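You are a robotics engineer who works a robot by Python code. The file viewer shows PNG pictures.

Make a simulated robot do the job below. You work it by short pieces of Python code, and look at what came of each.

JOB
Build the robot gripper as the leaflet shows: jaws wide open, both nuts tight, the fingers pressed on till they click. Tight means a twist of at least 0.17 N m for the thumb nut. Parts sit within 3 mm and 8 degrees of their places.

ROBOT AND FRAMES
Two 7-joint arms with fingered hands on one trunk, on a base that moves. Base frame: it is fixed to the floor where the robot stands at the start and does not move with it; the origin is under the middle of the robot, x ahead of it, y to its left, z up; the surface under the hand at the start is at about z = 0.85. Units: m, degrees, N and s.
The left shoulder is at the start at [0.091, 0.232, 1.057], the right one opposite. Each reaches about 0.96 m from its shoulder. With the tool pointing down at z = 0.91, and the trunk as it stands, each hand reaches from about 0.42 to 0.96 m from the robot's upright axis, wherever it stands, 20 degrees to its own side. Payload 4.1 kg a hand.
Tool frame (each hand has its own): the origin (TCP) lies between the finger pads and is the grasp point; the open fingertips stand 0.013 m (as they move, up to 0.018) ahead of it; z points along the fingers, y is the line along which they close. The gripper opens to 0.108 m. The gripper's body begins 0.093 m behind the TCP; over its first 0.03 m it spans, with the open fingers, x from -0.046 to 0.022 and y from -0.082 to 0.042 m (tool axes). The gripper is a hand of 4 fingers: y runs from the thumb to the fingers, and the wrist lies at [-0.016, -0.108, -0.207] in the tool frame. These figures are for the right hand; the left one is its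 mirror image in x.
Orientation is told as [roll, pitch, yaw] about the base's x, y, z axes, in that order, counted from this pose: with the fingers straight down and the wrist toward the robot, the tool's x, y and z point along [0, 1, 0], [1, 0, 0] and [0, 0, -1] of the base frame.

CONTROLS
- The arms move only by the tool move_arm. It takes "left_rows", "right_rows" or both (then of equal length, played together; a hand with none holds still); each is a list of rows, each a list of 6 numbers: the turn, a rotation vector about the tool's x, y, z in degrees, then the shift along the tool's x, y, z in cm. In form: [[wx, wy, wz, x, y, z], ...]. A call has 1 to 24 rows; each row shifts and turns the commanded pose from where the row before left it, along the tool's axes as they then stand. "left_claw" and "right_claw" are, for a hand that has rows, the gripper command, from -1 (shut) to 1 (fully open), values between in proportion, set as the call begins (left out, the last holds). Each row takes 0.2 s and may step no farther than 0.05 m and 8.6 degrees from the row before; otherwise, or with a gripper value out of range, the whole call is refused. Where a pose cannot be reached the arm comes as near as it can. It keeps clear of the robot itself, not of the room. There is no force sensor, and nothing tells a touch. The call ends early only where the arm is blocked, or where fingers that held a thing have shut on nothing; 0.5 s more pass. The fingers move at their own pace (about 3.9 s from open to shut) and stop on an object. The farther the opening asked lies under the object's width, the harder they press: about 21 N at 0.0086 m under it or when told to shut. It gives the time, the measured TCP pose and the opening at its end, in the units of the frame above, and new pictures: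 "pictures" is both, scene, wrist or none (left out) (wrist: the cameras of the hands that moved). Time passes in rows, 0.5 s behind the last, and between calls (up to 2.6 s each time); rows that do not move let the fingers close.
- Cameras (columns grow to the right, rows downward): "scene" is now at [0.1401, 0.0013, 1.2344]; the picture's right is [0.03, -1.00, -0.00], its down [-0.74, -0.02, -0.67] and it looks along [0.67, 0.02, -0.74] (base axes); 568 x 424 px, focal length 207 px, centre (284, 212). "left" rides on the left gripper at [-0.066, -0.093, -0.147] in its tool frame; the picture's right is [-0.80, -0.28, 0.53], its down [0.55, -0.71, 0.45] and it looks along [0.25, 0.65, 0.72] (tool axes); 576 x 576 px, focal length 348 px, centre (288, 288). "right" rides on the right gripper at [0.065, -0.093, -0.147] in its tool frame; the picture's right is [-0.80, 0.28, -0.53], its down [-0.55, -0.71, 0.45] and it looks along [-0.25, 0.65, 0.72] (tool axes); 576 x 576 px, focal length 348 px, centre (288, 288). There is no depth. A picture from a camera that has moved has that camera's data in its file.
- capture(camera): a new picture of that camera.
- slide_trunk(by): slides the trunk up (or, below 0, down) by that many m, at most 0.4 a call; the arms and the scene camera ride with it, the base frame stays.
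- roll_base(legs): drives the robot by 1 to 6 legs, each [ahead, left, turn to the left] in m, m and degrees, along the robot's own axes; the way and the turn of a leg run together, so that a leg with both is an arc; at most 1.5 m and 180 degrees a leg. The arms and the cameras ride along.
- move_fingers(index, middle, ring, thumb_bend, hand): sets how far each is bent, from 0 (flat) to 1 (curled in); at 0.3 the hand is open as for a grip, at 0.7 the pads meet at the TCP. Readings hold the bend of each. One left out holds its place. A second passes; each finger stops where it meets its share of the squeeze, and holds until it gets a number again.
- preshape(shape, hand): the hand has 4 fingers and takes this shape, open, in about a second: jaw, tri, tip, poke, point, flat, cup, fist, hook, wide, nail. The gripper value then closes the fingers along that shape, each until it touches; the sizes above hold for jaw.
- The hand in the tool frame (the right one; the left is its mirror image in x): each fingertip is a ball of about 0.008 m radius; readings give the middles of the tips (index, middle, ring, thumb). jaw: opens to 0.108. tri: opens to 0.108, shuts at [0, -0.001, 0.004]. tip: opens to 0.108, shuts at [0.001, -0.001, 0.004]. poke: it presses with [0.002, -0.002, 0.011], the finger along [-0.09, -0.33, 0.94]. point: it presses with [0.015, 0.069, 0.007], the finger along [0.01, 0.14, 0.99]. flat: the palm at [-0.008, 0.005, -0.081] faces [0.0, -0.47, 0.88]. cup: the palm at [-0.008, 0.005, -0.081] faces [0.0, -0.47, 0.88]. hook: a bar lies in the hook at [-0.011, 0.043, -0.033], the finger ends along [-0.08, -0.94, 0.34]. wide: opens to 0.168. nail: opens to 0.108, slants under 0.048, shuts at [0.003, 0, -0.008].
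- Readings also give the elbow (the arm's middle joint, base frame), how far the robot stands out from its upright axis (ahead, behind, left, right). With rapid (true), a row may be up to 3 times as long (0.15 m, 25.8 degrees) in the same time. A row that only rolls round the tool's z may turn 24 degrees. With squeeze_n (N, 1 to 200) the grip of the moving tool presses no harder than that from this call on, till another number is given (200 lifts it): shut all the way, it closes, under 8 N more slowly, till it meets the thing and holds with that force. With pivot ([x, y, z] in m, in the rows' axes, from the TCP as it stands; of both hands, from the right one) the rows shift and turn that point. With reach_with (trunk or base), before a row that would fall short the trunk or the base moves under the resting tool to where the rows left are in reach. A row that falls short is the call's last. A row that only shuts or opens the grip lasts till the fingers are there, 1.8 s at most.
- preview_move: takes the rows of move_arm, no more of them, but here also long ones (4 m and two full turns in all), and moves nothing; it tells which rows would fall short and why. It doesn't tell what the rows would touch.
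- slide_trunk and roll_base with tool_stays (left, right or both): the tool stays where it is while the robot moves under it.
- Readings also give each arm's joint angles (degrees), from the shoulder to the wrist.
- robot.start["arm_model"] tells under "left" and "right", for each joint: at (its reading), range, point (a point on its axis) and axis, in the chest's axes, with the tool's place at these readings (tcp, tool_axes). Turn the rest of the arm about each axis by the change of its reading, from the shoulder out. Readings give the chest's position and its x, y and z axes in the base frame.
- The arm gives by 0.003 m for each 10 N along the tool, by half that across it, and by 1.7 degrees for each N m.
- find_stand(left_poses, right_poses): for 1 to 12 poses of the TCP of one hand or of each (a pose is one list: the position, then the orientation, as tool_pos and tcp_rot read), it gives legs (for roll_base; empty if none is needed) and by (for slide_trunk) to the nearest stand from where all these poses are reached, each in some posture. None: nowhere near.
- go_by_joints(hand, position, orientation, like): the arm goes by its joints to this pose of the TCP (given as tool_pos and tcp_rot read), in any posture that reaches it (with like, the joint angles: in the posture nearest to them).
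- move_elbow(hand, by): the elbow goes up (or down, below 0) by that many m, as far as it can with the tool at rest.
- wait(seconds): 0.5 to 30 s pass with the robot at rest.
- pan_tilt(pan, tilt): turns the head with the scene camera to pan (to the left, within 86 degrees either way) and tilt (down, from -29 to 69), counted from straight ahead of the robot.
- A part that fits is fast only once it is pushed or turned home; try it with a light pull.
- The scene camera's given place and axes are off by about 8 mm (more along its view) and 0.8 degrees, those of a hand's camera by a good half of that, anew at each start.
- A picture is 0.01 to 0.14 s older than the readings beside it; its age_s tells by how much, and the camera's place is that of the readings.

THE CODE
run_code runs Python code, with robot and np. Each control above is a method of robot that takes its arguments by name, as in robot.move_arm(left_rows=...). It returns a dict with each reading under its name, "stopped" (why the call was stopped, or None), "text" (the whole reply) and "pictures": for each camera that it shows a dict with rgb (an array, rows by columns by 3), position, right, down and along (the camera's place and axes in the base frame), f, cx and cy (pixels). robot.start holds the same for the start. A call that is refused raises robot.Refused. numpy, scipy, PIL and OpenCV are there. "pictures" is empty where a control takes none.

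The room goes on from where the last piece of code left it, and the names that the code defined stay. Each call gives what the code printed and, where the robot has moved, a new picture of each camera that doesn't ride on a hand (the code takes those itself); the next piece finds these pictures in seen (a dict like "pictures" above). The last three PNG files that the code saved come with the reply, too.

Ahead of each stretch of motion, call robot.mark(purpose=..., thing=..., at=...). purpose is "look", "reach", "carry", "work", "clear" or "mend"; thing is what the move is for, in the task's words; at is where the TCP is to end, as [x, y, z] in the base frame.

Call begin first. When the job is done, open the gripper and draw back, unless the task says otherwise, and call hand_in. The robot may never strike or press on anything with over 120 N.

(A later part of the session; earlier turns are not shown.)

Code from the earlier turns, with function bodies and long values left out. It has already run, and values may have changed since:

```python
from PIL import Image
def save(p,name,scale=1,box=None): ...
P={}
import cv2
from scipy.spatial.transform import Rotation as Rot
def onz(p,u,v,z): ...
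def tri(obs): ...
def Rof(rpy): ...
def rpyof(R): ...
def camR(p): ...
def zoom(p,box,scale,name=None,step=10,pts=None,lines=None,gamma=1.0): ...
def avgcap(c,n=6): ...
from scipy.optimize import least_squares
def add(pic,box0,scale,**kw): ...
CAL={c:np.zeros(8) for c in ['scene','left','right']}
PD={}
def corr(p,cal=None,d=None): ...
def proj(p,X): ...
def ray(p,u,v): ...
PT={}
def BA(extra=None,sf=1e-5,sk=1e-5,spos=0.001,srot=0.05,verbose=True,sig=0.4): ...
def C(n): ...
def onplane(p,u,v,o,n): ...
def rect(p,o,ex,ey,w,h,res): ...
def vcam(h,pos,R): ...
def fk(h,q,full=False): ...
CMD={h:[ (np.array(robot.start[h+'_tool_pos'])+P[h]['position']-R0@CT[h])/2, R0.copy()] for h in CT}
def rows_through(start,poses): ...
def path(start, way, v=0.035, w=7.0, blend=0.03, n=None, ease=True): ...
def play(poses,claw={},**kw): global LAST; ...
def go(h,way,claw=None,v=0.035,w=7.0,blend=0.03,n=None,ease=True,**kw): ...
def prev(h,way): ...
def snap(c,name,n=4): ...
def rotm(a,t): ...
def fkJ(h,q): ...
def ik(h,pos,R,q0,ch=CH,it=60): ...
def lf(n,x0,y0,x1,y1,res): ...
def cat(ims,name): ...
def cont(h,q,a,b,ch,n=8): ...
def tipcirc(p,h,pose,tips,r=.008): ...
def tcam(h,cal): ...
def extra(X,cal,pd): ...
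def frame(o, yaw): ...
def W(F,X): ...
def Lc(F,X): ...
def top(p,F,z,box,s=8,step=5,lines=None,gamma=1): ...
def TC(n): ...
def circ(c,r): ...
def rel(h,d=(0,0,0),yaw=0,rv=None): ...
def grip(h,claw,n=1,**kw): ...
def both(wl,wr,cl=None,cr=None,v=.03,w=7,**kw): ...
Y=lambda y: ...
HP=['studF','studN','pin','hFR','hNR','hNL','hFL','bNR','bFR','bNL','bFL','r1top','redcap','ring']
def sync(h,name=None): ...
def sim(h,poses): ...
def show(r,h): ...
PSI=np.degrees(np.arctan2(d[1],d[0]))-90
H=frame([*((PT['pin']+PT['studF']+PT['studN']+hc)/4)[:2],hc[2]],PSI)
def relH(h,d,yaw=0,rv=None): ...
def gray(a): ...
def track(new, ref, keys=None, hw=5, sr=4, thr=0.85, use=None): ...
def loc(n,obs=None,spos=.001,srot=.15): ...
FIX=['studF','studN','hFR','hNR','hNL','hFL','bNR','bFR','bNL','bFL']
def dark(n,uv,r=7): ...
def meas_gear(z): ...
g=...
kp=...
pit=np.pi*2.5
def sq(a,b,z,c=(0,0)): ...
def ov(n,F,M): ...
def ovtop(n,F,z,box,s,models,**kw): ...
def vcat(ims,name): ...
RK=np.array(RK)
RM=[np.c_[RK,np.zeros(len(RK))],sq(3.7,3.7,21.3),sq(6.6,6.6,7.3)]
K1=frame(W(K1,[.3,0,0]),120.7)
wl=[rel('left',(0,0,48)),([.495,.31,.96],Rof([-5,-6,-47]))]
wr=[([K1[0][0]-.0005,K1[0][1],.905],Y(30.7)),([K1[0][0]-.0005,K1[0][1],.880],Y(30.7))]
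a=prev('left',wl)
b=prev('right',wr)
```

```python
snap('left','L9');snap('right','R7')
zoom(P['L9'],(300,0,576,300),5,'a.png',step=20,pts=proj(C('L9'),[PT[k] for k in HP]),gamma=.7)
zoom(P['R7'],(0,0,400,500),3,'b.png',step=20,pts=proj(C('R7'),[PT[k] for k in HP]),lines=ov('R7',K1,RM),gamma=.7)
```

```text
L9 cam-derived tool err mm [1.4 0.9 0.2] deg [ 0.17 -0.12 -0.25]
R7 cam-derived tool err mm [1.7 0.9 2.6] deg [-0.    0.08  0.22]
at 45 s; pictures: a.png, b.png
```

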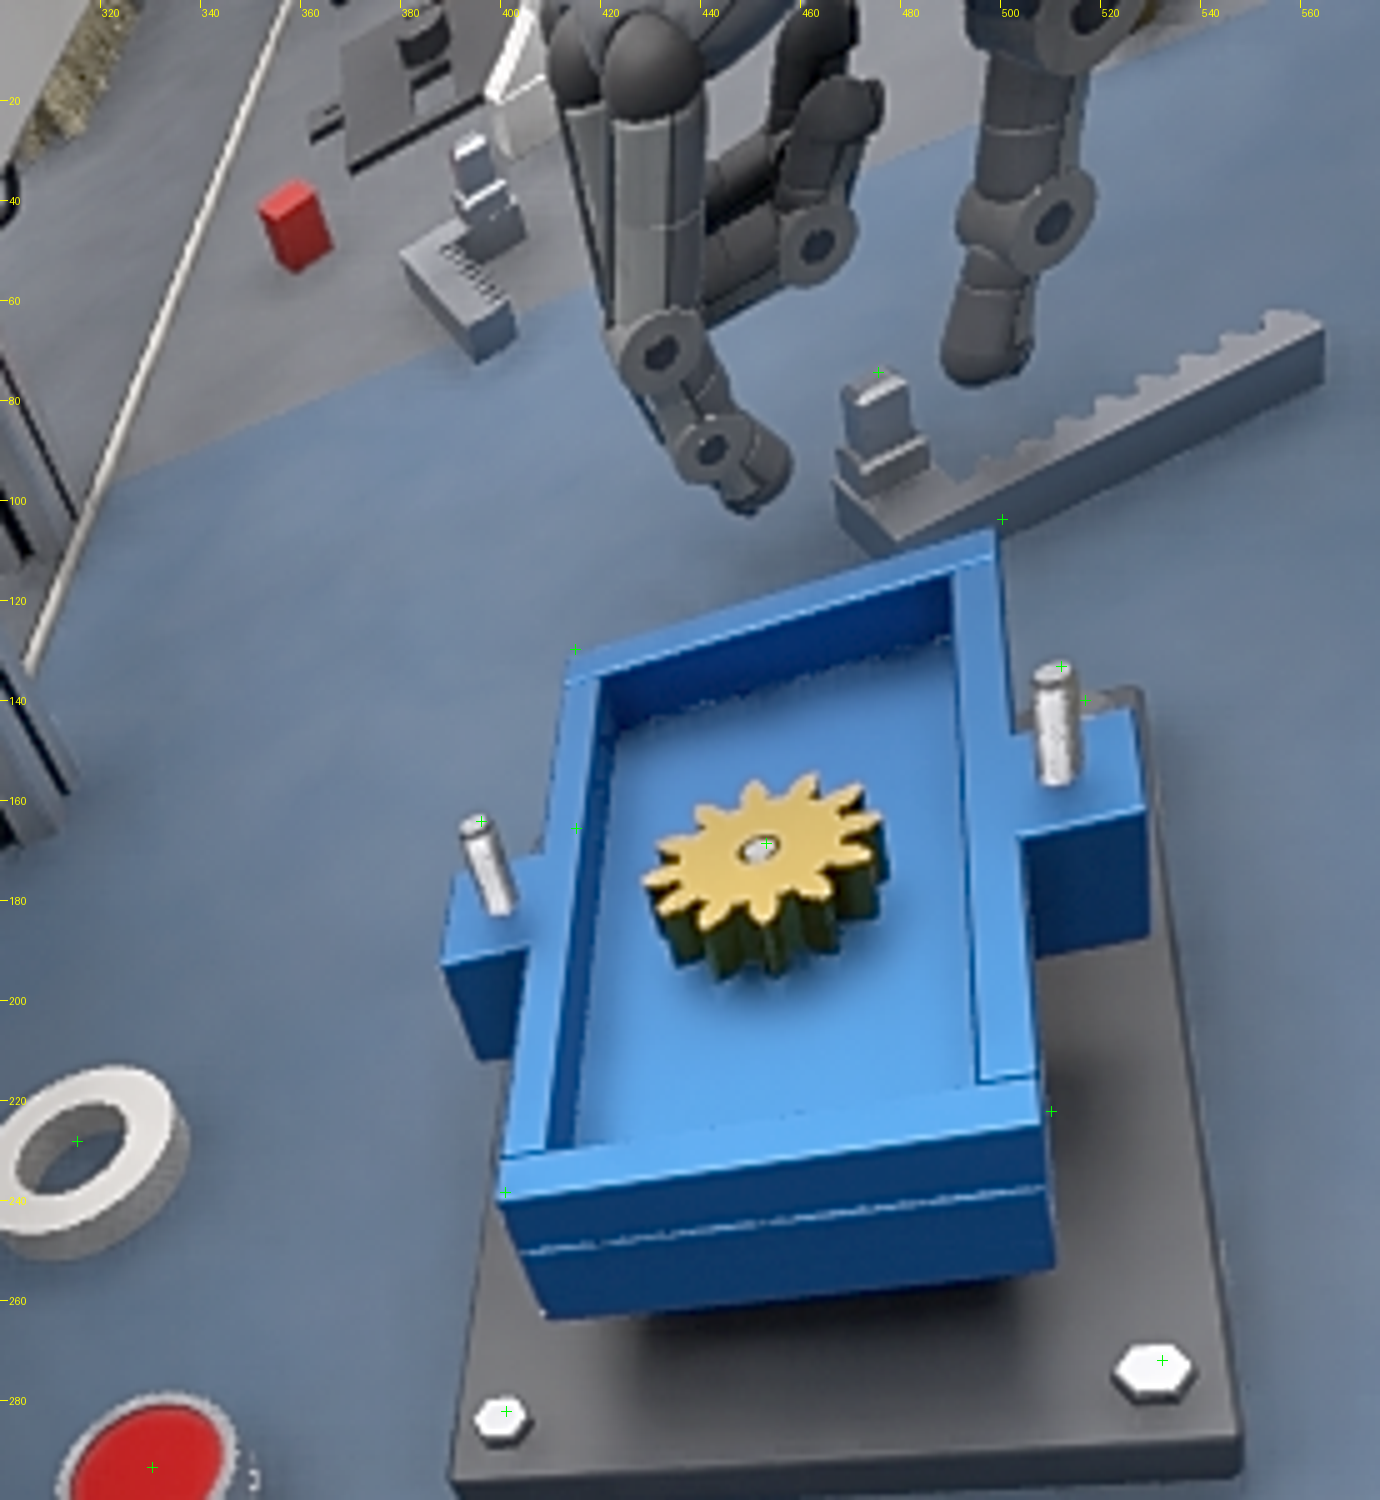

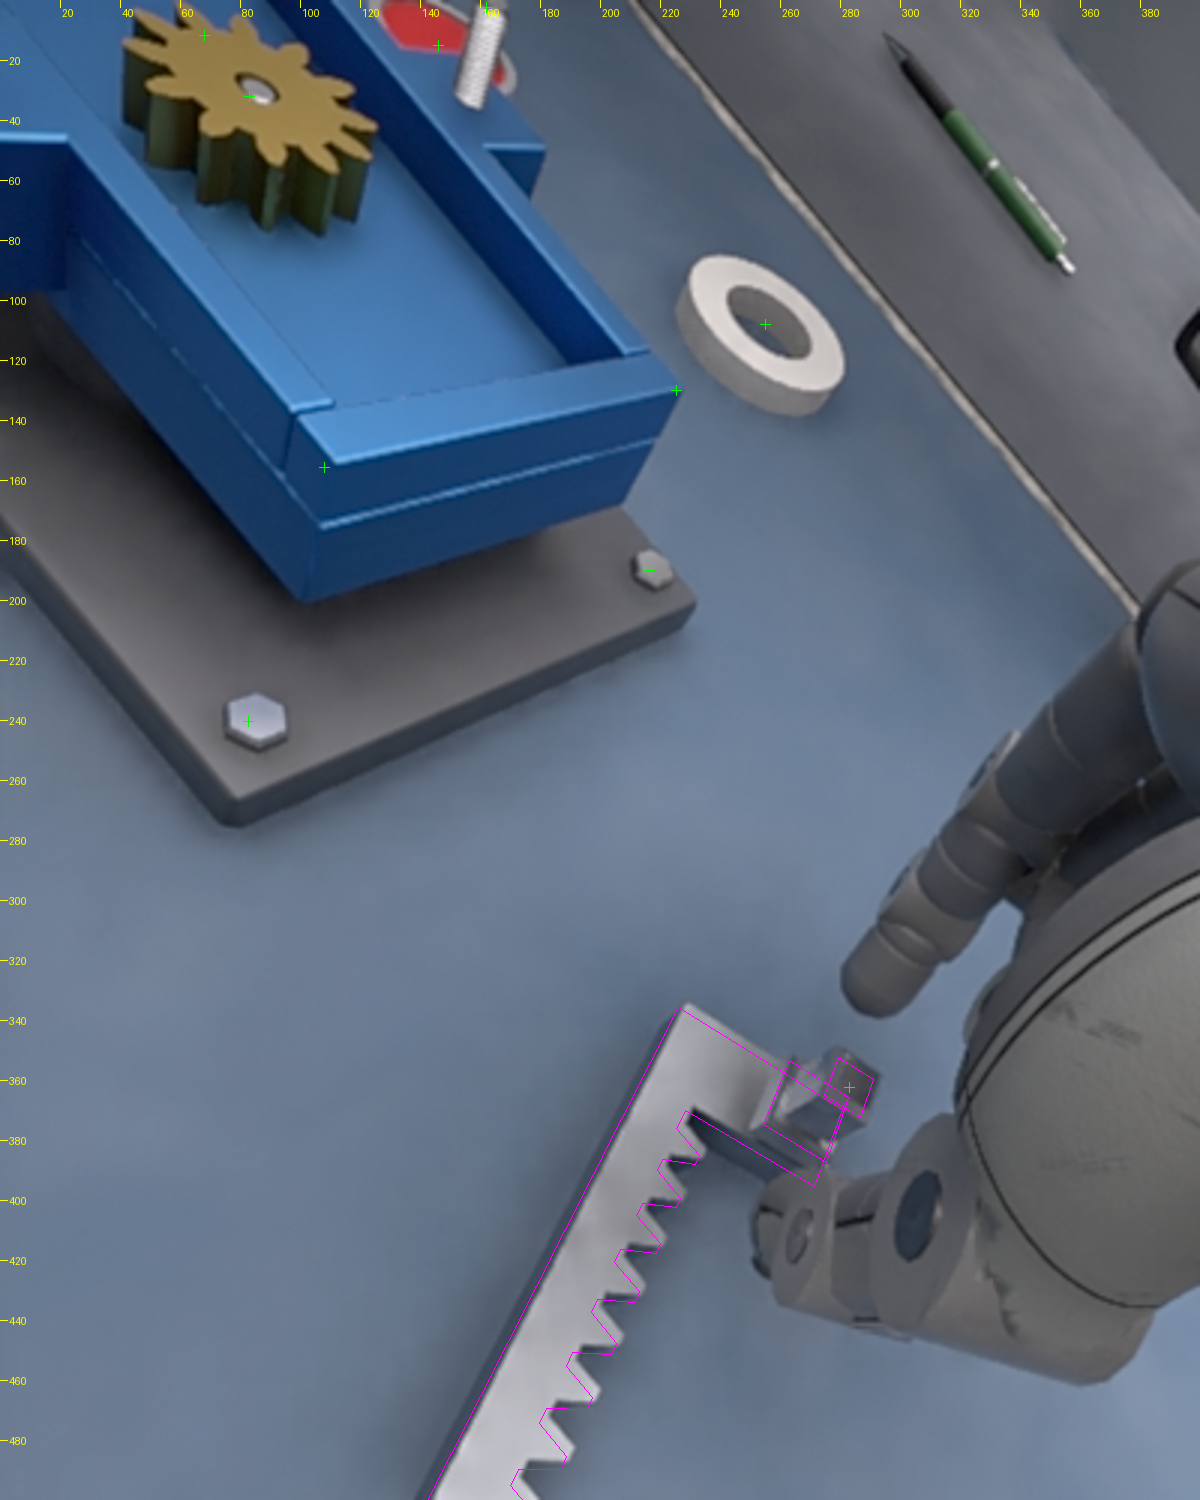

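```python
add('L9',(300,0),5,studF=(477,827),studN=(1054,675),hFR=(570,656),hNR=(995,526),hNL=(1040,1119),hFL=(497,1199),bNL=(1154,1367),bFL=(500,1418),r1top=(875,382),ring=(70,1148),r2top=(470,144))
add('R7',(0,0),3,hFR=(680,389),hNR=(333,464),bNR=(257,716),bFR=(654,567),ring=(768,322),r1top=(853,1084))
BA(extra,spos=.001,srot=.12,verbose=False)
def mkH():
    global H,PSI
    hc=np.mean([PT[k] for k in ['hFR','hNR','hNL','hFL']],0);d=PT['hFL']-PT['hFR']+PT['hNL']-PT['hNR']+PT['bFL']-PT['bFR']+PT['bNL']-PT['bNR']
    PSI=np.degrees(np.arctan2(d[1],d[0]))-90
    H=frame([*((PT['pin']+PT['studF']+PT['studN']+hc)/4)[:2],hc[2]],PSI);print(H[0],PSI)
mkH()
def toolpose(n):
    h=P[n]['cam'];t=tcam(h,CAL[h]);c=C(n);R=camR(c)@camR(t).T;return c['position']-R@t['position'],R
tp,tR=toolpose('R7');print(tp,rpyof(tR),'post top in tool',tR.T@(PT['r1top']-tp)*1000)
def gearlines(ph,z=0):
    out=[]
    for k in range(12):
        a=np.radians(90+ph+30*k);u=np.array([np.cos(a),np.sin(a)]);n=np.array([-u[1],u[0]])
        out+=[11.7*u-2*n,14.5*u-1.8*n,17.3*u-.6*n,17.3*u+.6*n,14.5*u+1.8*n,11.7*u+2*n]
    out.append(out[0]);return np.c_[np.array(out),np.full(len(out),z)]
cat([top(C(n),H,-.6,(-24,-24,24,24),16,gamma=.7,lines=[gearlines(3.8)]) for n in ['L9','R7']],'a.png')
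```

```text
cost 69.37362566316251 303
scene [ 0.14 -0.56 -0.13] [-6.  -4.6 14. ] [0. 0.] sd [0.13 0.12 0.1 ] [1.2 1.1 1.2] [0. 0.]
left [-0.21  0.05  0.  ] [ 4.6  0.3 -7.2] [-0. -0.] sd [0.1  0.11 0.09] [0.6 0.6 1. ] [0. 0.]
right [-0.08  0.27 -0.28] [ 1.2 -0.3  8.7] [-0. -0.] sd [0.12 0.12 0.1 ] [0.7 0.6 1.1] [0. 0.]
[0.4535 0.1161 0.9101] 9.835112270977461
[ 0.4706 -0.0636  0.8825] [ 0.0181  0.1371 30.9296] post top in tool [-0.3656 -0.6072 -0.335 ]
at 45 s; pictures: a.png
```

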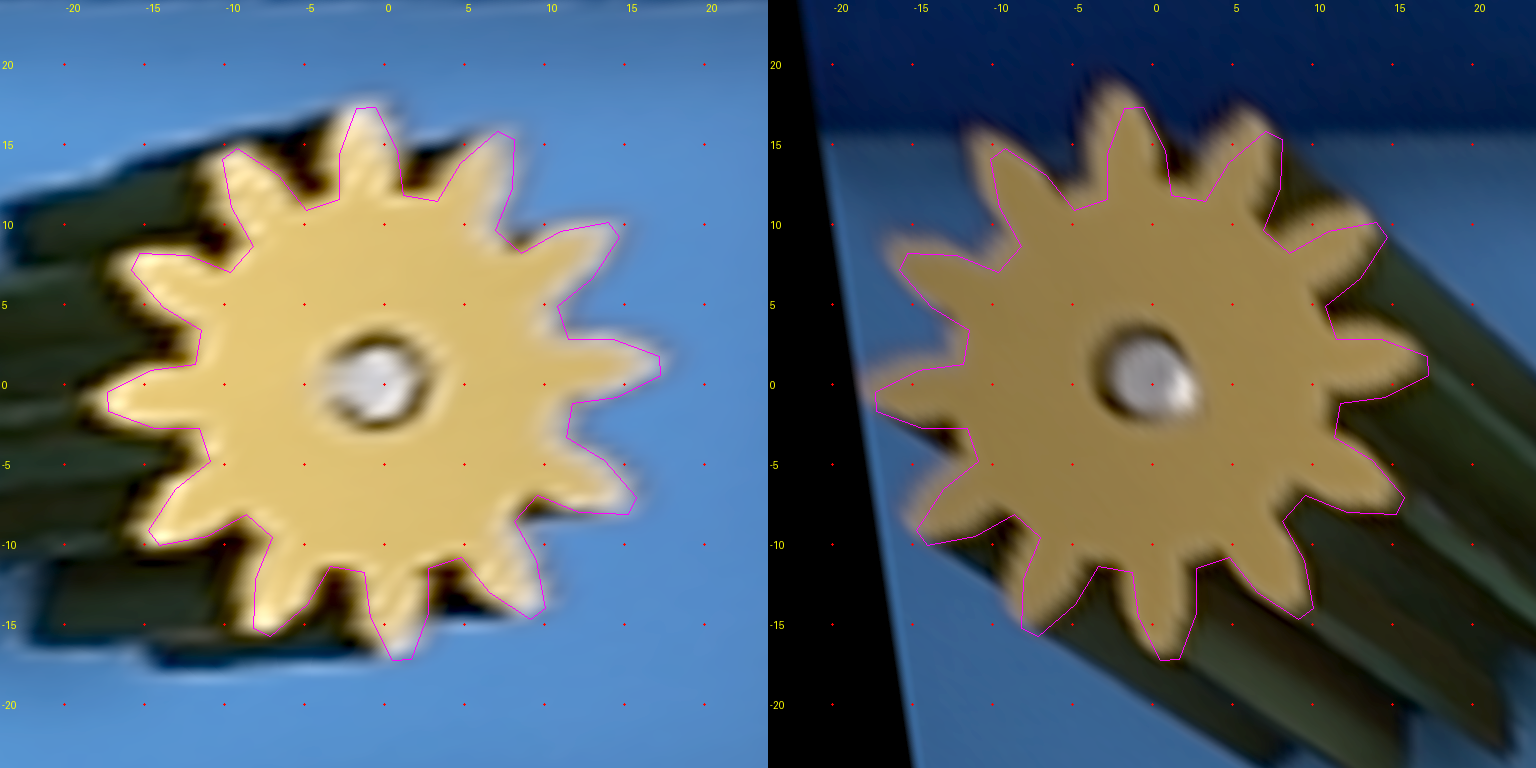

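```python
CMD['right'][0]=tp.copy()
r=go('right',[rel('right',(0,0,-3))])
r=grip('right',-1,squeeze_n=16)
snap('left','La');snap('right','Ra')
cat([zoom(P['La'],(400,20,576,140),5,gamma=.7),zoom(P['Ra'],(190,290,350,450),5,gamma=.7)],'a.png')
```

```text
right t 46.0 pos [0.4698, -0.0638, 0.8775] rot [0.1, 0.2, 30.8] err mm [-0.8 -0.2 -2. ] cmd rot [ 0.   0.  30.7] gap 0.0322 q [ 55.  48. -68. 127.  36. -72.  60.] elb [ 0.27 -0.46  1.05] stopped None
right t 47.9 pos [0.4698, -0.0639, 0.8775] rot [0.1, 0.2, 30.8] err mm [-0.8 -0.3 -2. ] cmd rot [ 0.   0.  30.7] gap 0.007 q [ 55.  48. -68. 127.  36. -72.  60.] elb [ 0.28 -0.46  1.06] stopped None
tips [[0.9, 9.4, 4.1], [-8.9, -4.4, -54.8], [-26.7, -6.7, -64.5], [1.0, -12.5, 3.4]] [0.68, 0.95, 0.98, 0.68]
La cam-derived tool err mm [1.4 0.9 0.1] deg [ 0.16 -0.13 -0.27]
Ra cam-derived tool err mm [-0.5  0.6 -0.8] deg [0.01 0.11 0.28]
at 48 s; pictures: scene, a.png
```

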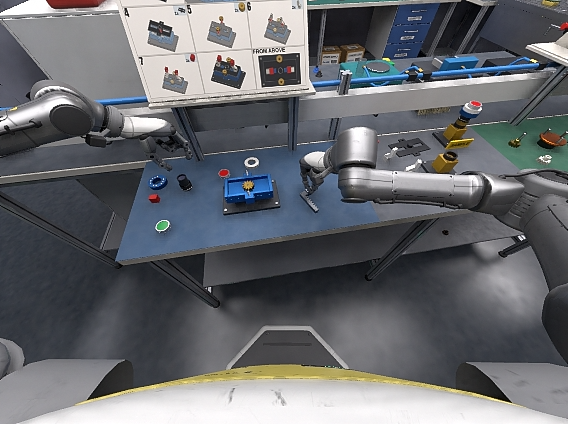

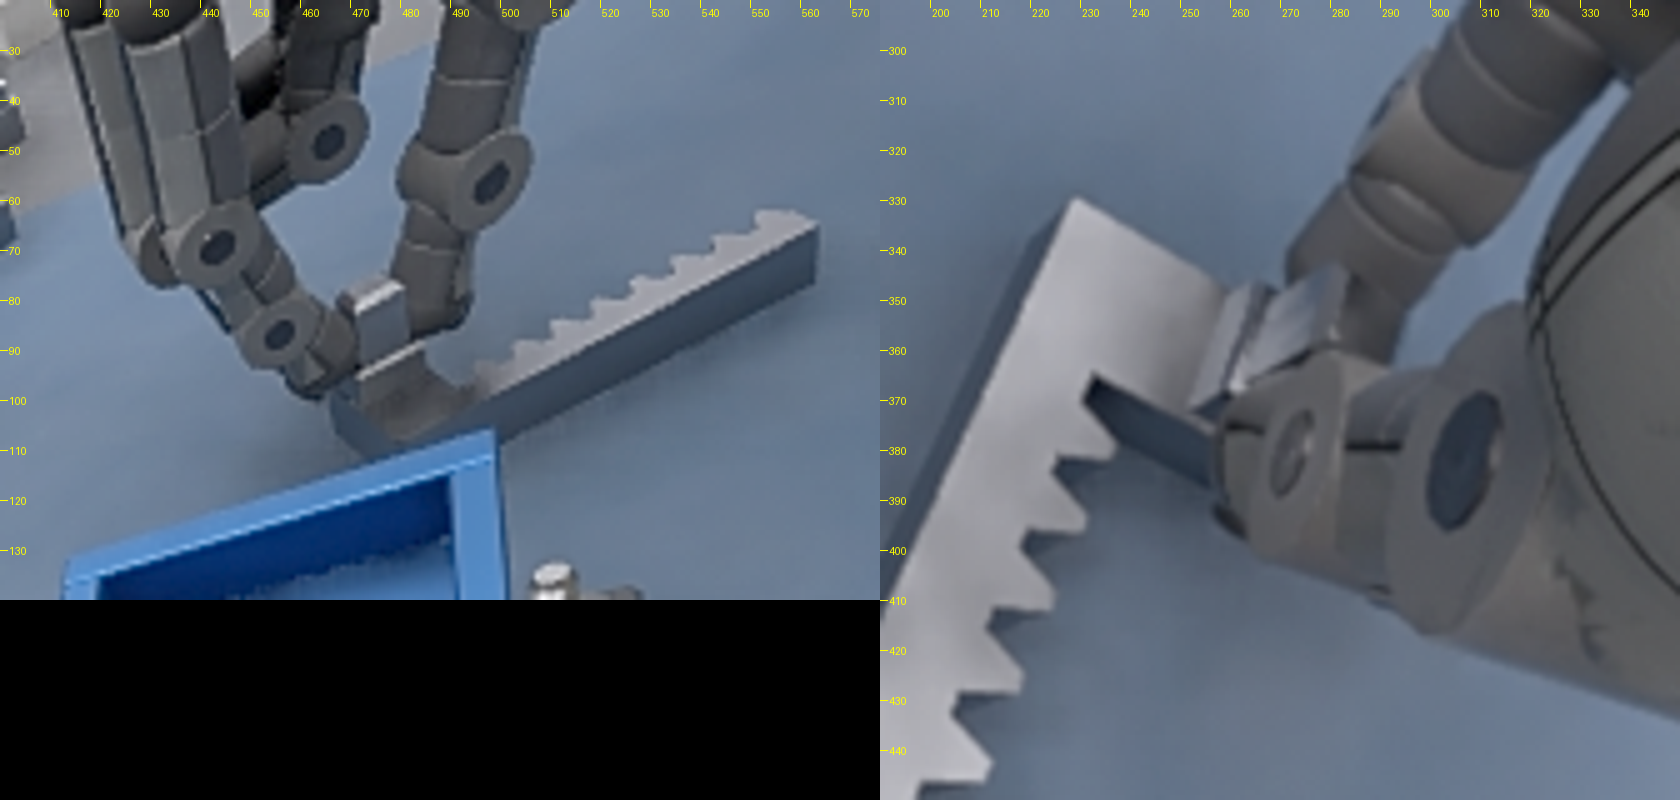

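```python
CMD['right'][0]+=np.array([-.0006,0,-.0015])
def go(h,way,claw=None,v=0.035,w=7.0,blend=0.03,n=None,ease=True,hold=0,check=True,**kw):
    ps=path(CMD[h],way,v,w,blend,n,ease)
    if check and np.linalg.norm(ps[-1][0]-CMD[h][0])+len(ps)*.004>.04:
        t=robot.preview_move(**{h+'_rows':rows_through(CMD[h],ps if len(ps)<=24 else ps[::-2][::-1])})['text']
        if 'every row' not in t: raise RuntimeError(t)
    return play({h:ps+[ps[-1]]*hold},{h:claw},**kw)
robot.mark(purpose="carry",thing="rack",at=W(H,[-50.5,.5,15.5]).tolist())
p0=CMD['right'][0]
r=go('right',[(p0+[0,0,.03],Y(30.7)),([p0[0],p0[1]+.02,.972],Y(50)),(W(H,[-50.5,.5,60]),Y(PSI+90)),(W(H,[-50.5,.5,48]),Y(PSI+90))],v=.025,blend=.02,hold=1)
snap('left','La');snap('right','Ra')
loc('La',track('La','L9',FIX))
zoom(P['La'],(300,0,576,300),4,'a.png',step=20,gamma=.7)
zoom(P['Ra'],(80,250,380,576),5,'b.png',step=20,pts=proj(C('Ra'),[PT[k] for k in HP]),gamma=.7)
```

```text
right t 51.6 pos [0.4444, 0.1638, 0.9574] rot [-0.2, -0.1, 99.9] err mm [-1.  -2.1 -0.7] cmd rot [ 0.   0.  99.8] gap 0.0049 q [ 79.  24. -66. 100.  90. -60. -13.] elb [ 0.37 -0.27  1.14] stopped None
La cam-derived tool err mm [1.4 1.  0.1] deg [ 0.14 -0.14 -0.27]
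Ra cam-derived tool err mm [-1.5 -0.5  2.4] deg [ 0.2  -0.19  0.11]
La loc [-0.09 -0.    0.01] [-0.7 -0.6 -0. ] {'studN': 0.3, 'hNL': 0.4, 'hFL': 0.2, 'bNL': 0.2, 'bFL': 0.1}
at 52 s; pictures: scene, a.png, b.png
```

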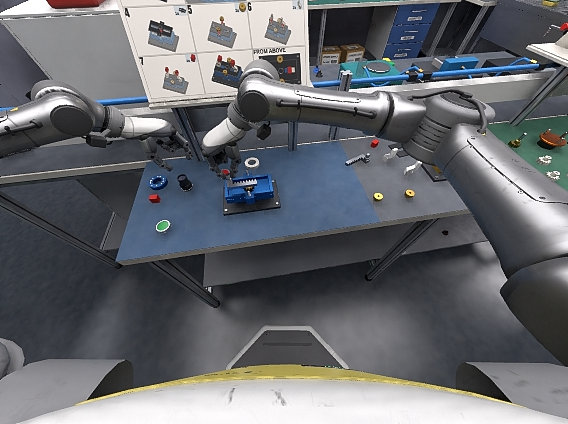

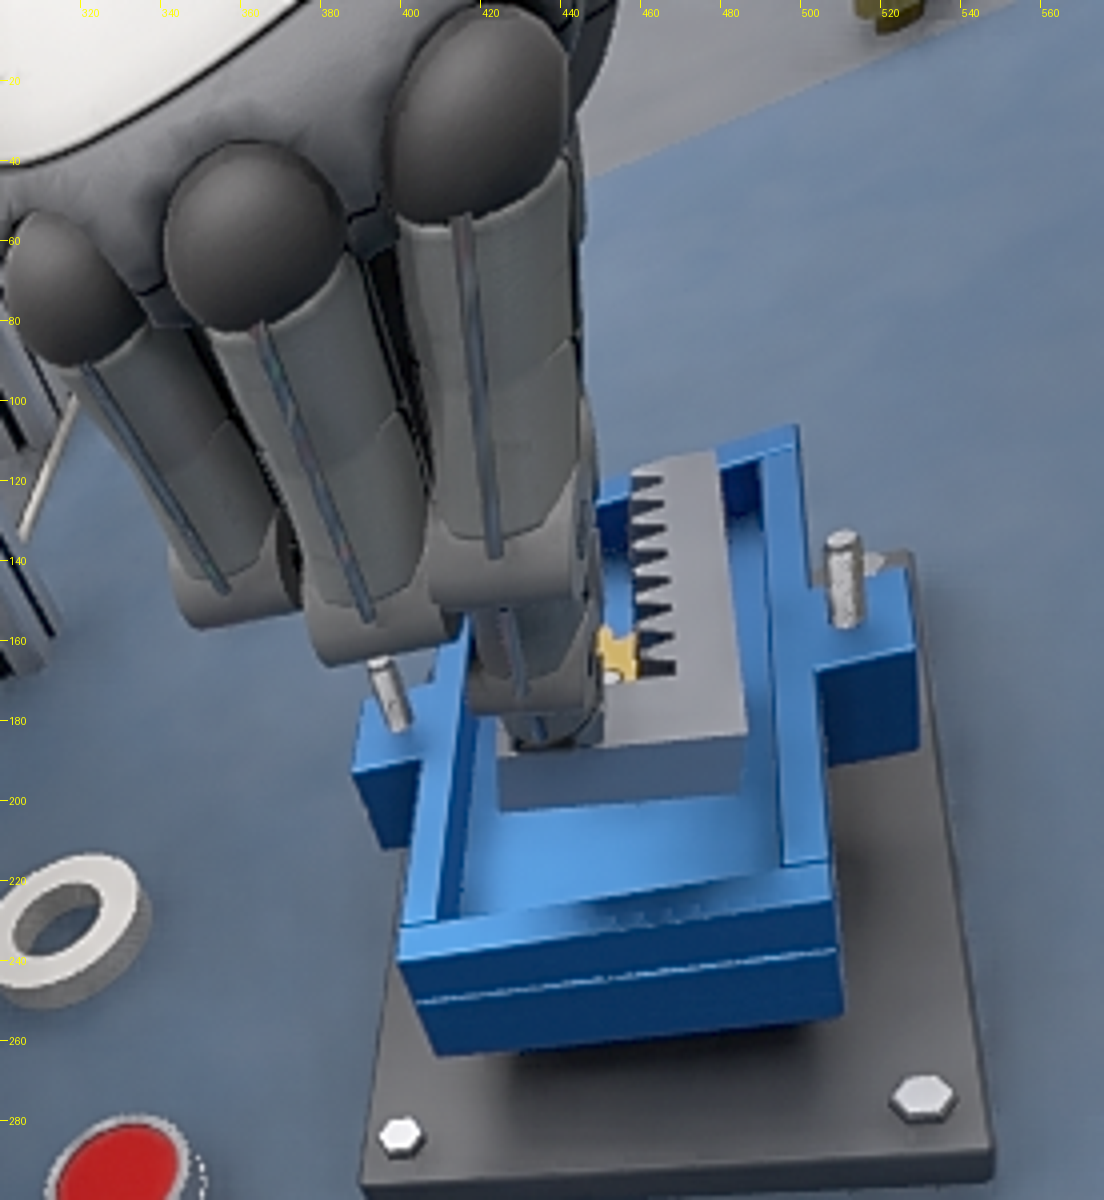

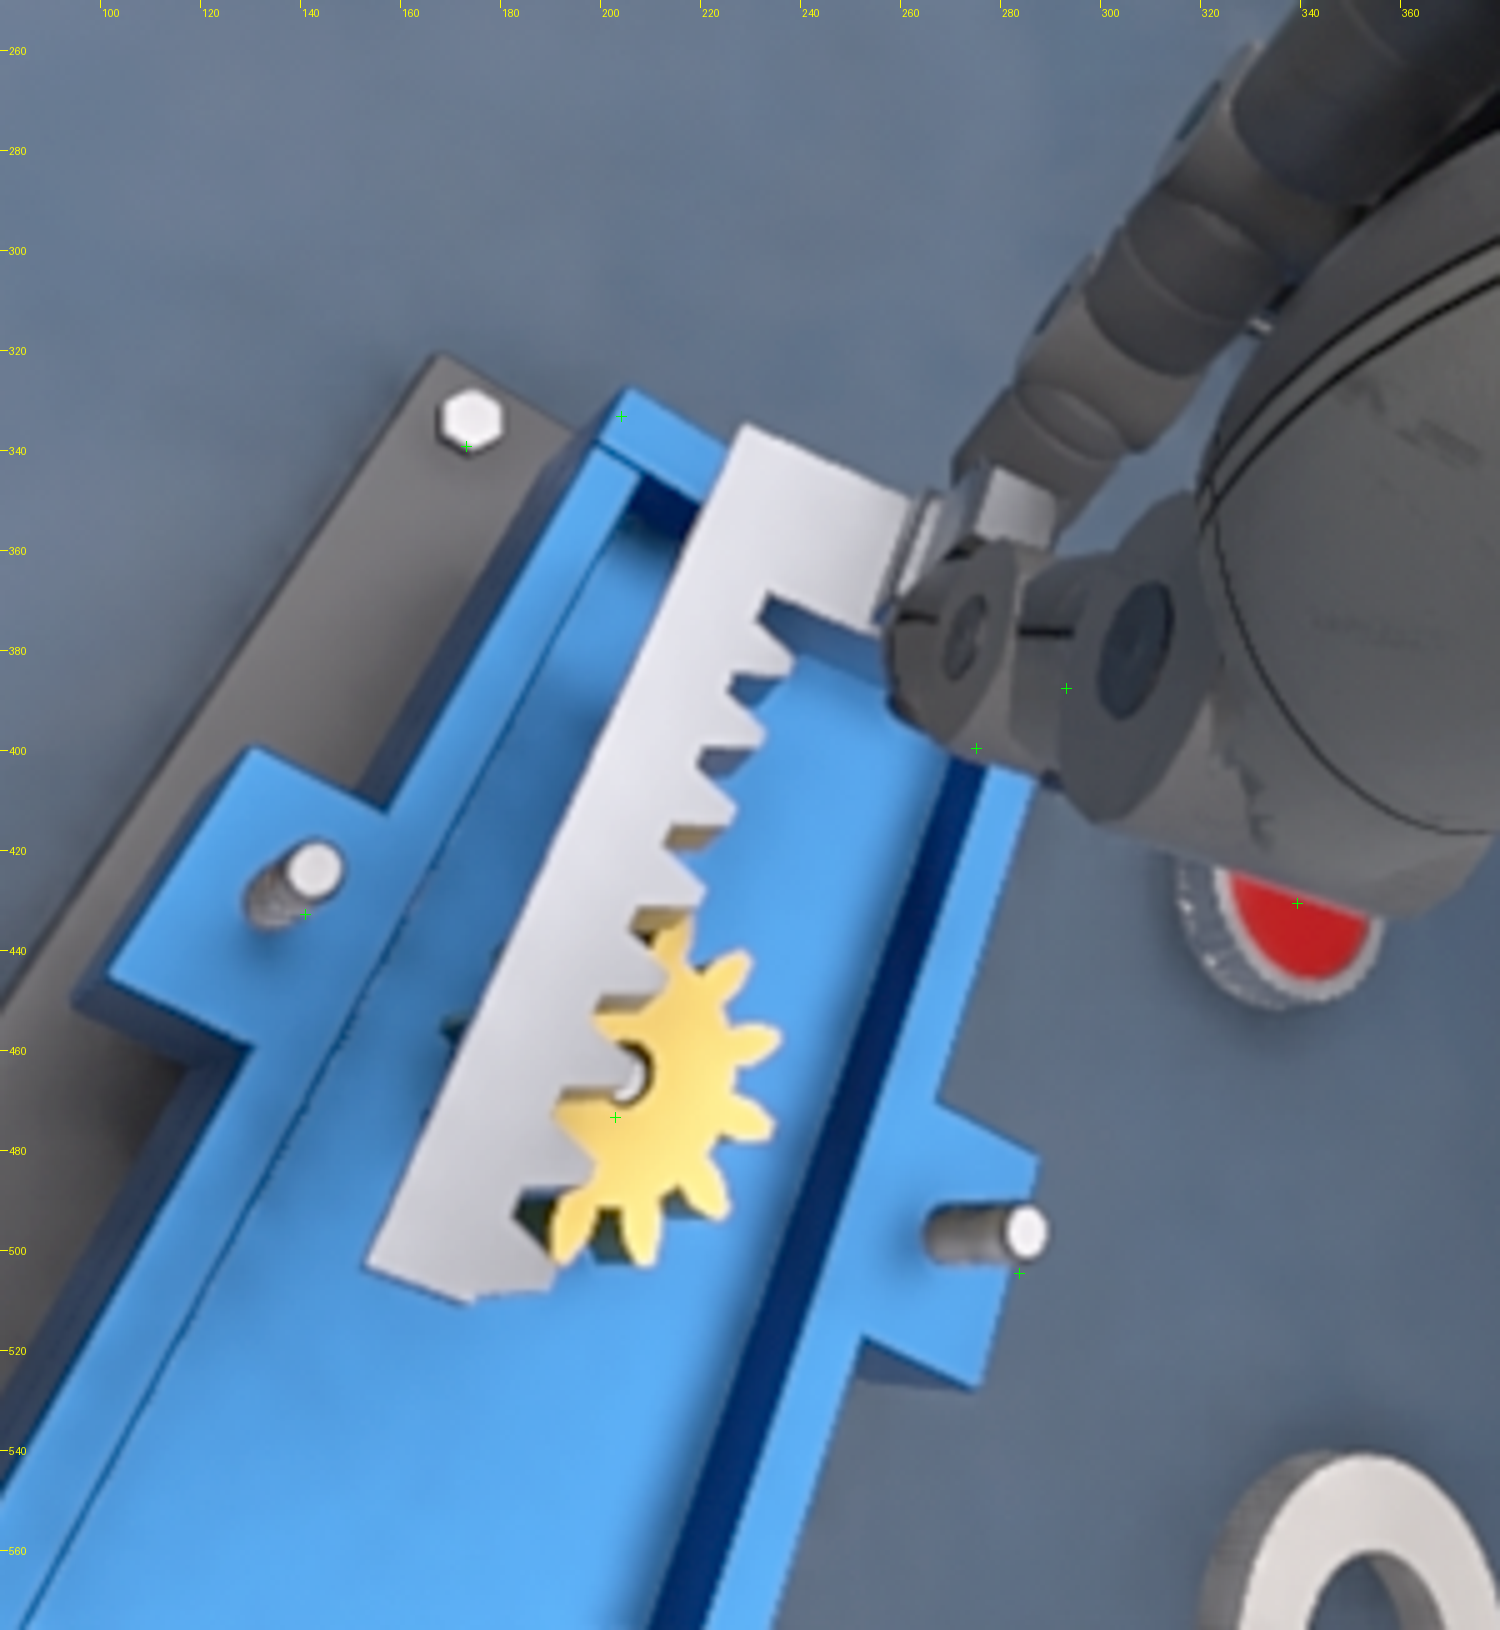

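```python
snap('right','R8');snap('left','La');loc('La',track('La','L9',FIX))
print(np.abs(P['R8']['rgb'].astype(int)-P['Ra']['rgb']).mean())
zoom(P['R8'],(80,250,380,576),5,'b.png',step=20,pts=proj(C('R8'),[PT[k] for k in HP]),gamma=.7)
zoom(P['La'],(400,90,540,230),9,'a.png',step=10,gamma=.7)
```

```text
R8 cam-derived tool err mm [-1.5 -0.5  2.4] deg [ 0.2  -0.19  0.11]
La cam-derived tool err mm [1.4 1.  0.1] deg [ 0.14 -0.14 -0.27]
La loc [-0.09 -0.    0.01] [-0.7 -0.6  0. ] {'studN': 0.3, 'hNL': 0.4, 'hFL': 0.2, 'bNL': 0.2, 'bFL': 0.1}
3.909105340149177
at 52 s; pictures: b.png, a.png
```

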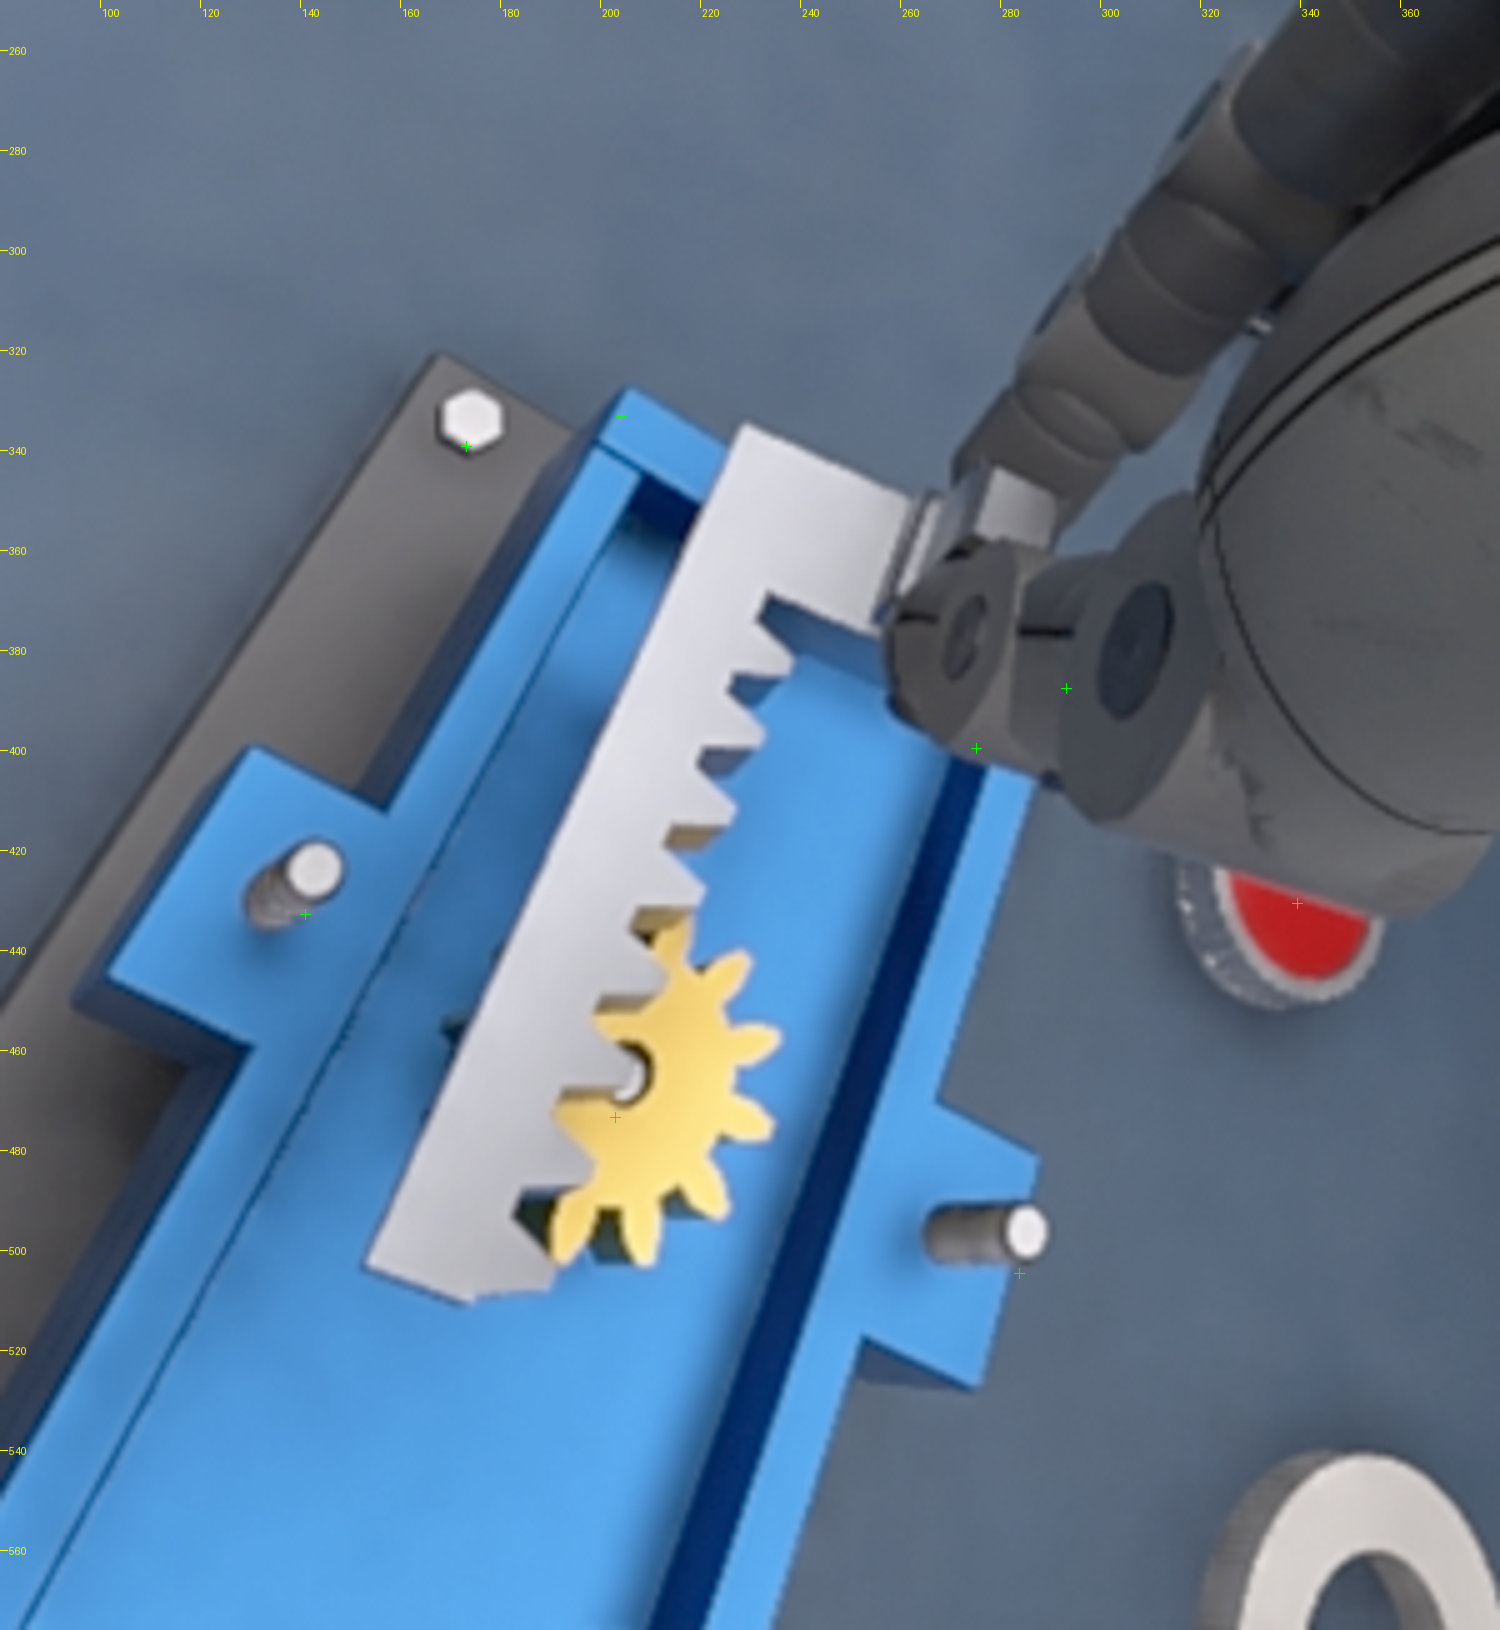

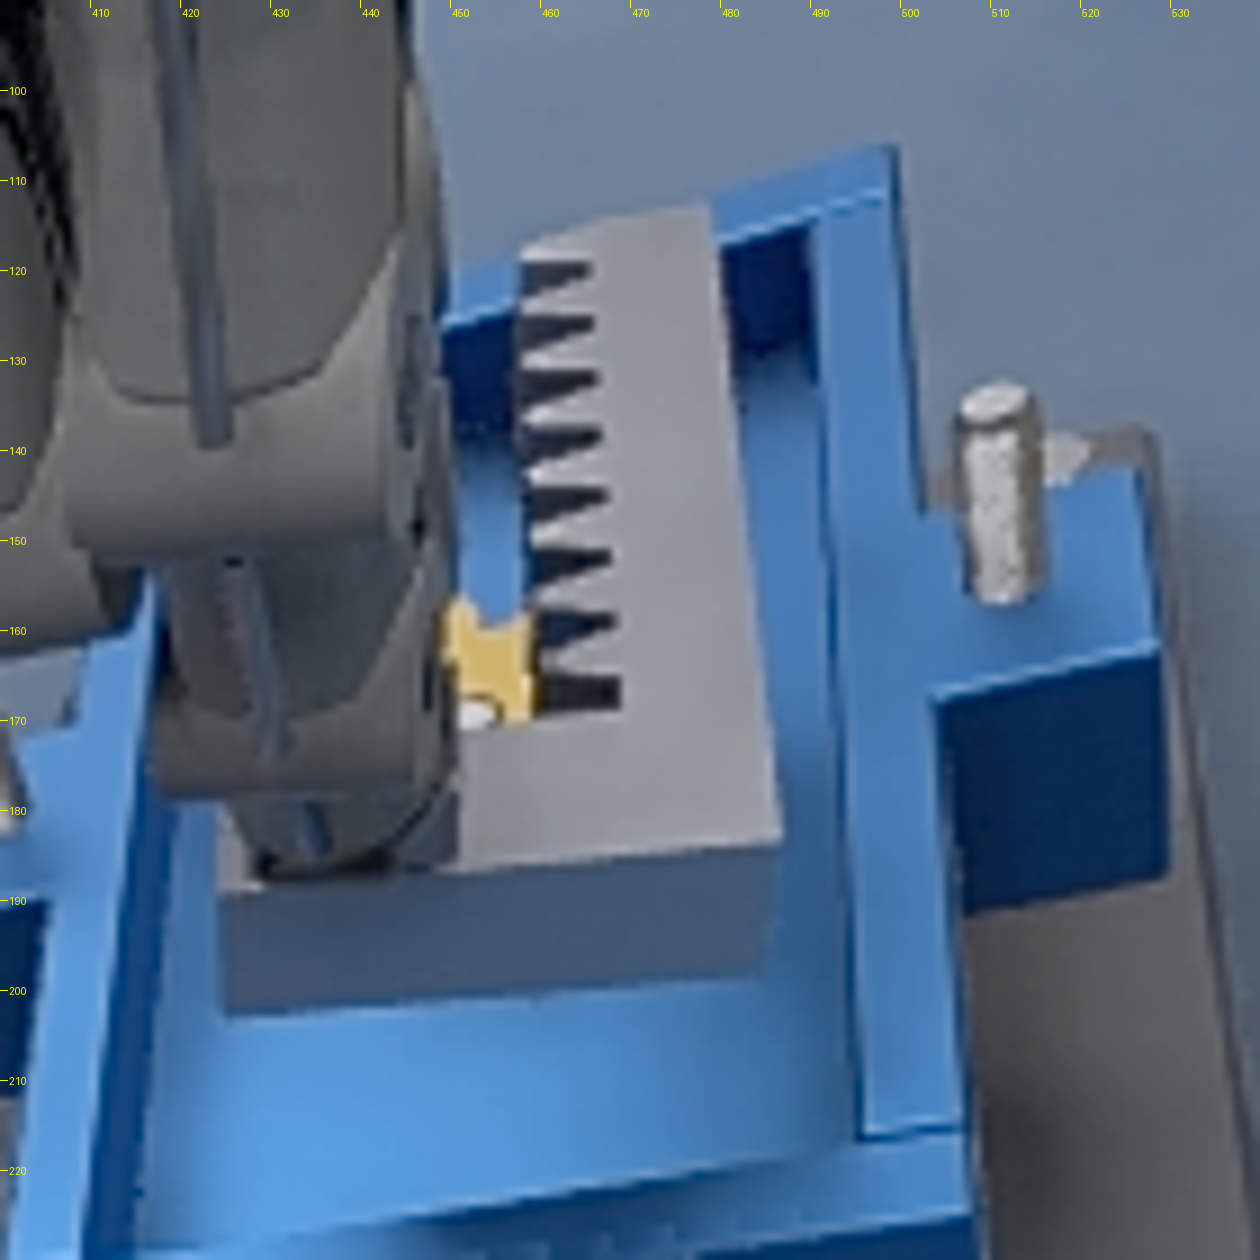

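```python
add('R8',(80,250),5,studN=(315,868),studF=(1027,1231),bNL=(472,419),hNL=(628,386),eNL=(252,745),eNR=(106,973),eFL=(1040,1156),eFR=(981,1386))
add('L9',(300,0),5,eNL=(1145,803),eNR=(1132,708),eFL=(440,964),eFR=(455,875))
add('L7',(200,230),5,eNL=(927,719),eNR=(904,510))
add('L6',(0,0),3,eNL=(1285,1232),eNR=(1272,1110))
add('L2',(0,0),3,eNL=(1650,1032),eNR=(1677,939),eFL=(1220,925),eFR=(1251,854))
BA(extra,spos=.0012,srot=.12,verbose=False);mkH();loc('R8');loc('La',track('La','L9',FIX));print({k:(v[3:]*1000).round(1) for k,v in PD.items()})
FIX+=['eNL','eNR','eFL','eFR']
for k in FIX: print(k,Lc(H,PT[k]).round(1),end='; ')
def Fd(F,x): return (F[0]+x[3:]/1000,Rot.from_rotvec(x[:3],degrees=True).as_matrix()@F[1])
def fitpts(F,obs,prior=(30,100)):
    f=lambda x:np.concatenate([proj(C(n),W(Fd(F,x),X))-uv for n,X,uv in obs]+[x[:3]/prior[0],x[3:]/prior[1]])
    s=least_squares(f,np.zeros(6));print('res',s.fun[:-6].round(1));return Fd(F,s.x)
def relF(F,T):  # pose of F against the wanted pose T, told in housing axes
    return H[1].T@(F[0]-T[0])*1000,H[1].T@Rot.from_matrix(F[1]@T[1].T).as_rotvec(degrees=True)
T1=frame(W(H,[-49,0,-.5]),PSI+180)
z5=lambda x,y:(80+x/5,250+y/5);z9=lambda x,y:(400+x/9,90+y/9)
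obs=[('R8',(8,27.2,0),z5(743,422)),('R8',(-72.8,27.2,0),z5(363,1266)),('R8',(-8,18,0),z5(767,590)),('R8',(3.7,3.7,21.3),z5(994,466)),('La',(8,27.2,0),z9(782,836)),('La',(-72.8,27.2,0),z9(708,200)),('La',(-8,18,0),z9(623,708)),('La',(8,-9.3,0),z9(217,892)),('La',(8,-9.3,-10),z9(223,1022)),('La',(8,27.2,-10),z9(764,974))]
F1=fitpts(frame(W(H,[-49,0,31]),PSI+180),obs);print(relF(F1,T1))
```

```text
cost 78.02671937207016 331
scene [ 0.14 -0.56 -0.1 ] [-6.2 -4.7 12.8] [0. 0.] sd [0.13 0.12 0.11] [1.2 1.2 1.2] [0. 0.]
left [-0.22  0.04  0.03] [ 4.7  0.3 -8.2] [-0. -0.] sd [0.09 0.11 0.1 ] [0.6 0.6 1. ] [0. 0.]
right [-0.06  0.27 -0.24] [ 1.  -0.   7.7] [-0. -0.] sd [0.11 0.12 0.1 ] [0.6 0.6 1. ] [0. 0.]
[0.4526 0.1163 0.9108] 9.82404445961879
R8 loc [-0.07  0.02 -0.07] [ 1.3 -1.6 -1.3] {'studN': 0.2, 'studF': 0.1, 'bNL': 0.1, 'hNL': 0.2, 'eNL': 0.2, 'eNR': 0.3, 'eFL': 0.1, 'eFR': 0.2}
La loc [-0.11  0.   -0.01] [-0.8 -0.6  0.1] {'studN': 0.3, 'hNL': 0.3, 'hFL': 0.2, 'bNL': 0.2, 'bFL': 0.1}
{'L1': array([0.5, 0.4, 1. ]), 'L2': array([0.1, 0.5, 0.4]), 'R1': array([ 0. , -0.1, -0.9]), 'S3': array([-0.1,  0.2,  0.5]), 'leaf': array([ 1. , -0. , -0.1]), 'left': array([-0.8,  0.1,  1.4]), 'right': array([-1.1,  0.1,  0.1]), 'scene': array([-0.2,  0.2,  0.1]), 'L3': array([0.4, 0.1, 0.3]), 'L6': array([-0.3, -0.2, -0.5]), 'R4': array([ 0.7,  0.8, -0.3]), 'L7': array([-0.2, -0.3, -0.5]), 'R5': array([0.1, 0.1, 0. ]), 'L8': array([ 1.1, -0.4, -0.2]), 'R6': array([-0.2, -0.4, -0. ]), 'L9': array([-0.9, -0.6, -0.3]), 'R7': array([-0.7,  0.3,  0.1]), 'La': array([-0.8, -0.6,  0.1]), 'R8': array([ 1.3, -1.6, -1.3])}
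studF [ 0.1 40.1 16.7]; studN [ -0.1 -40.1  16.9]; hFR [67.5 34.1  0.1]; hNR [ 67.4 -34.5  -0.2]; hNL [-67.4 -34.5   0. ]; hFL [-67.4  34.2   0.1]; bNR [ 74.8 -44.7 -44.8]; bFR [ 75.2  45.2 -44.7]; bNL [-75.  -44.9 -44.7]; bFL [-75.   45.3 -44.7]; eNL [-11.4 -49.5   0.1]; eNR [ 11.4 -49.4  -0.3]; eFL [-11.3  49.2  -0.2]; eFR [11.4 49.1  0.1]; res [-0.6  0.8  0.9 -0.9 -0.4 -0.1 -0.1  0.6  0.2  0.8  0.4  0.3 -0.1  0.6 -0.3  1.  -0.6 -1.8  0.5 -2. ]
(array([ 0.4297,  1.5595, 31.6081]), array([10.6991,  0.9205,  2.3172]))
at 52 s; pictures: none, as the robot has not moved
```

```python
def samp(poly,step=1.5,margin=.7):
    out=[]
    poly=np.asarray(poly,float)
    for a,b in zip(poly[:-1],poly[1:]):
        l=np.linalg.norm(b-a)
        if l<2*margin+.3: continue
        for s in np.linspace(margin,l-margin,max(2,int(l/step))): out.append(np.r_[a+(b-a)*s/l,(b-a)/l])
    return np.array(out)
def findedge(n,uv,nr,rng_):
    ts=np.arange(-rng_-.5,rng_+.51,.25);tg=np.c_[-nr[:,1],nr[:,0]]
    im=np.sqrt(P[n]['rgb'].astype(np.float32)/255)*0+P[n]['rgb'].astype(np.float32);pr=0
    for o in(-.7,0,.7):
        q=(uv[:,None]+o*tg[:,None]+ts[None,:,None]*nr[:,None]-.5).astype(np.float32)
        pr=pr+cv2.remap(im,q[...,0],q[...,1],cv2.INTER_CUBIC)/3
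    g=np.linalg.norm(pr[:,4:]-pr[:,:-4],axis=2);t=ts[2:-2];i=g.argmax(1)
    w=np.where(np.abs(t[None]-t[i][:,None])<=.76,g**3,0);off=(w*t).sum(1)/np.maximum(w.sum(1),1e-9)
    ok=(g.max(1)>12)&(i>0)&(i<len(t)-1)&(uv.min(1)>3)&(uv.max(1)<573)
    return off,ok
def fitedges(F,sets,rngs=(3,2,1.5),prior=(30,100),free=None):
    for rg in rngs:
        D=[]
        for n,S in sets:
            c=C(n);uv=proj(c,W(F,S[:,:3]));t=proj(c,W(F,S[:,:3]+.1*S[:,3:]))-uv;t/=np.linalg.norm(t,axis=1)[:,None];nr=np.c_[t[:,1],-t[:,0]]
            off,ok=findedge(n,uv,nr,rg);D.append((c,S[ok,:3],(uv+off[:,None]*nr)[ok],nr[ok]))
        pr=np.r_[np.ones(3)*prior[0],np.ones(3)*prior[1]]
        f=lambda x:np.concatenate([((proj(c,W(Fd(F,x),X))-uv)*nr).sum(1) for c,X,uv,nr in D]+[x/pr])
        s=least_squares(f,np.zeros(6),loss='soft_l1' if rg>2 else 'cauchy',f_scale=.5);F=Fd(F,s.x)
    print('edge fit n',[len(d[1]) for d in D],'med',np.median(np.abs(s.fun)).round(2));return F
RS=samp(RM[0][1:-2]);RSa=np.vstack([RS,samp([(8,8,0),(8,27.2,0)]),samp([(-8,8,0),(-8,18,0)])])
SL=np.vstack([samp([(8,8,0),(8,27.2,0),(-72.8,27.2,0),(-72.8,18,0)]),samp([(8,-9.3,0),(8,-9.3,-10)]),samp([(8,27.2,0),(8,27.2,-10)])])
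F1=fitedges(F1,[('R8',RSa),('La',SL)]);print(relF(F1,T1))
RM2=RM+[np.array([(8,-9.3,0),(8,-9.3,-10),(8,27.2,-10),(8,27.2,0)])]
cat([zoom(P['R8'],(140,320,300,520),6,lines=ov('R8',F1,RM2),gamma=.7),zoom(P['La'],(410,100,510,220),9,lines=ov('La',F1,RM2),gamma=.7)],'a.png')
```

```text
edge fit n [141, 82] med 0.16
(array([ 0.4747,  1.6632, 31.8605]), array([10.1624,  1.2195,  2.2056]))
at 52 s; pictures: a.png
```

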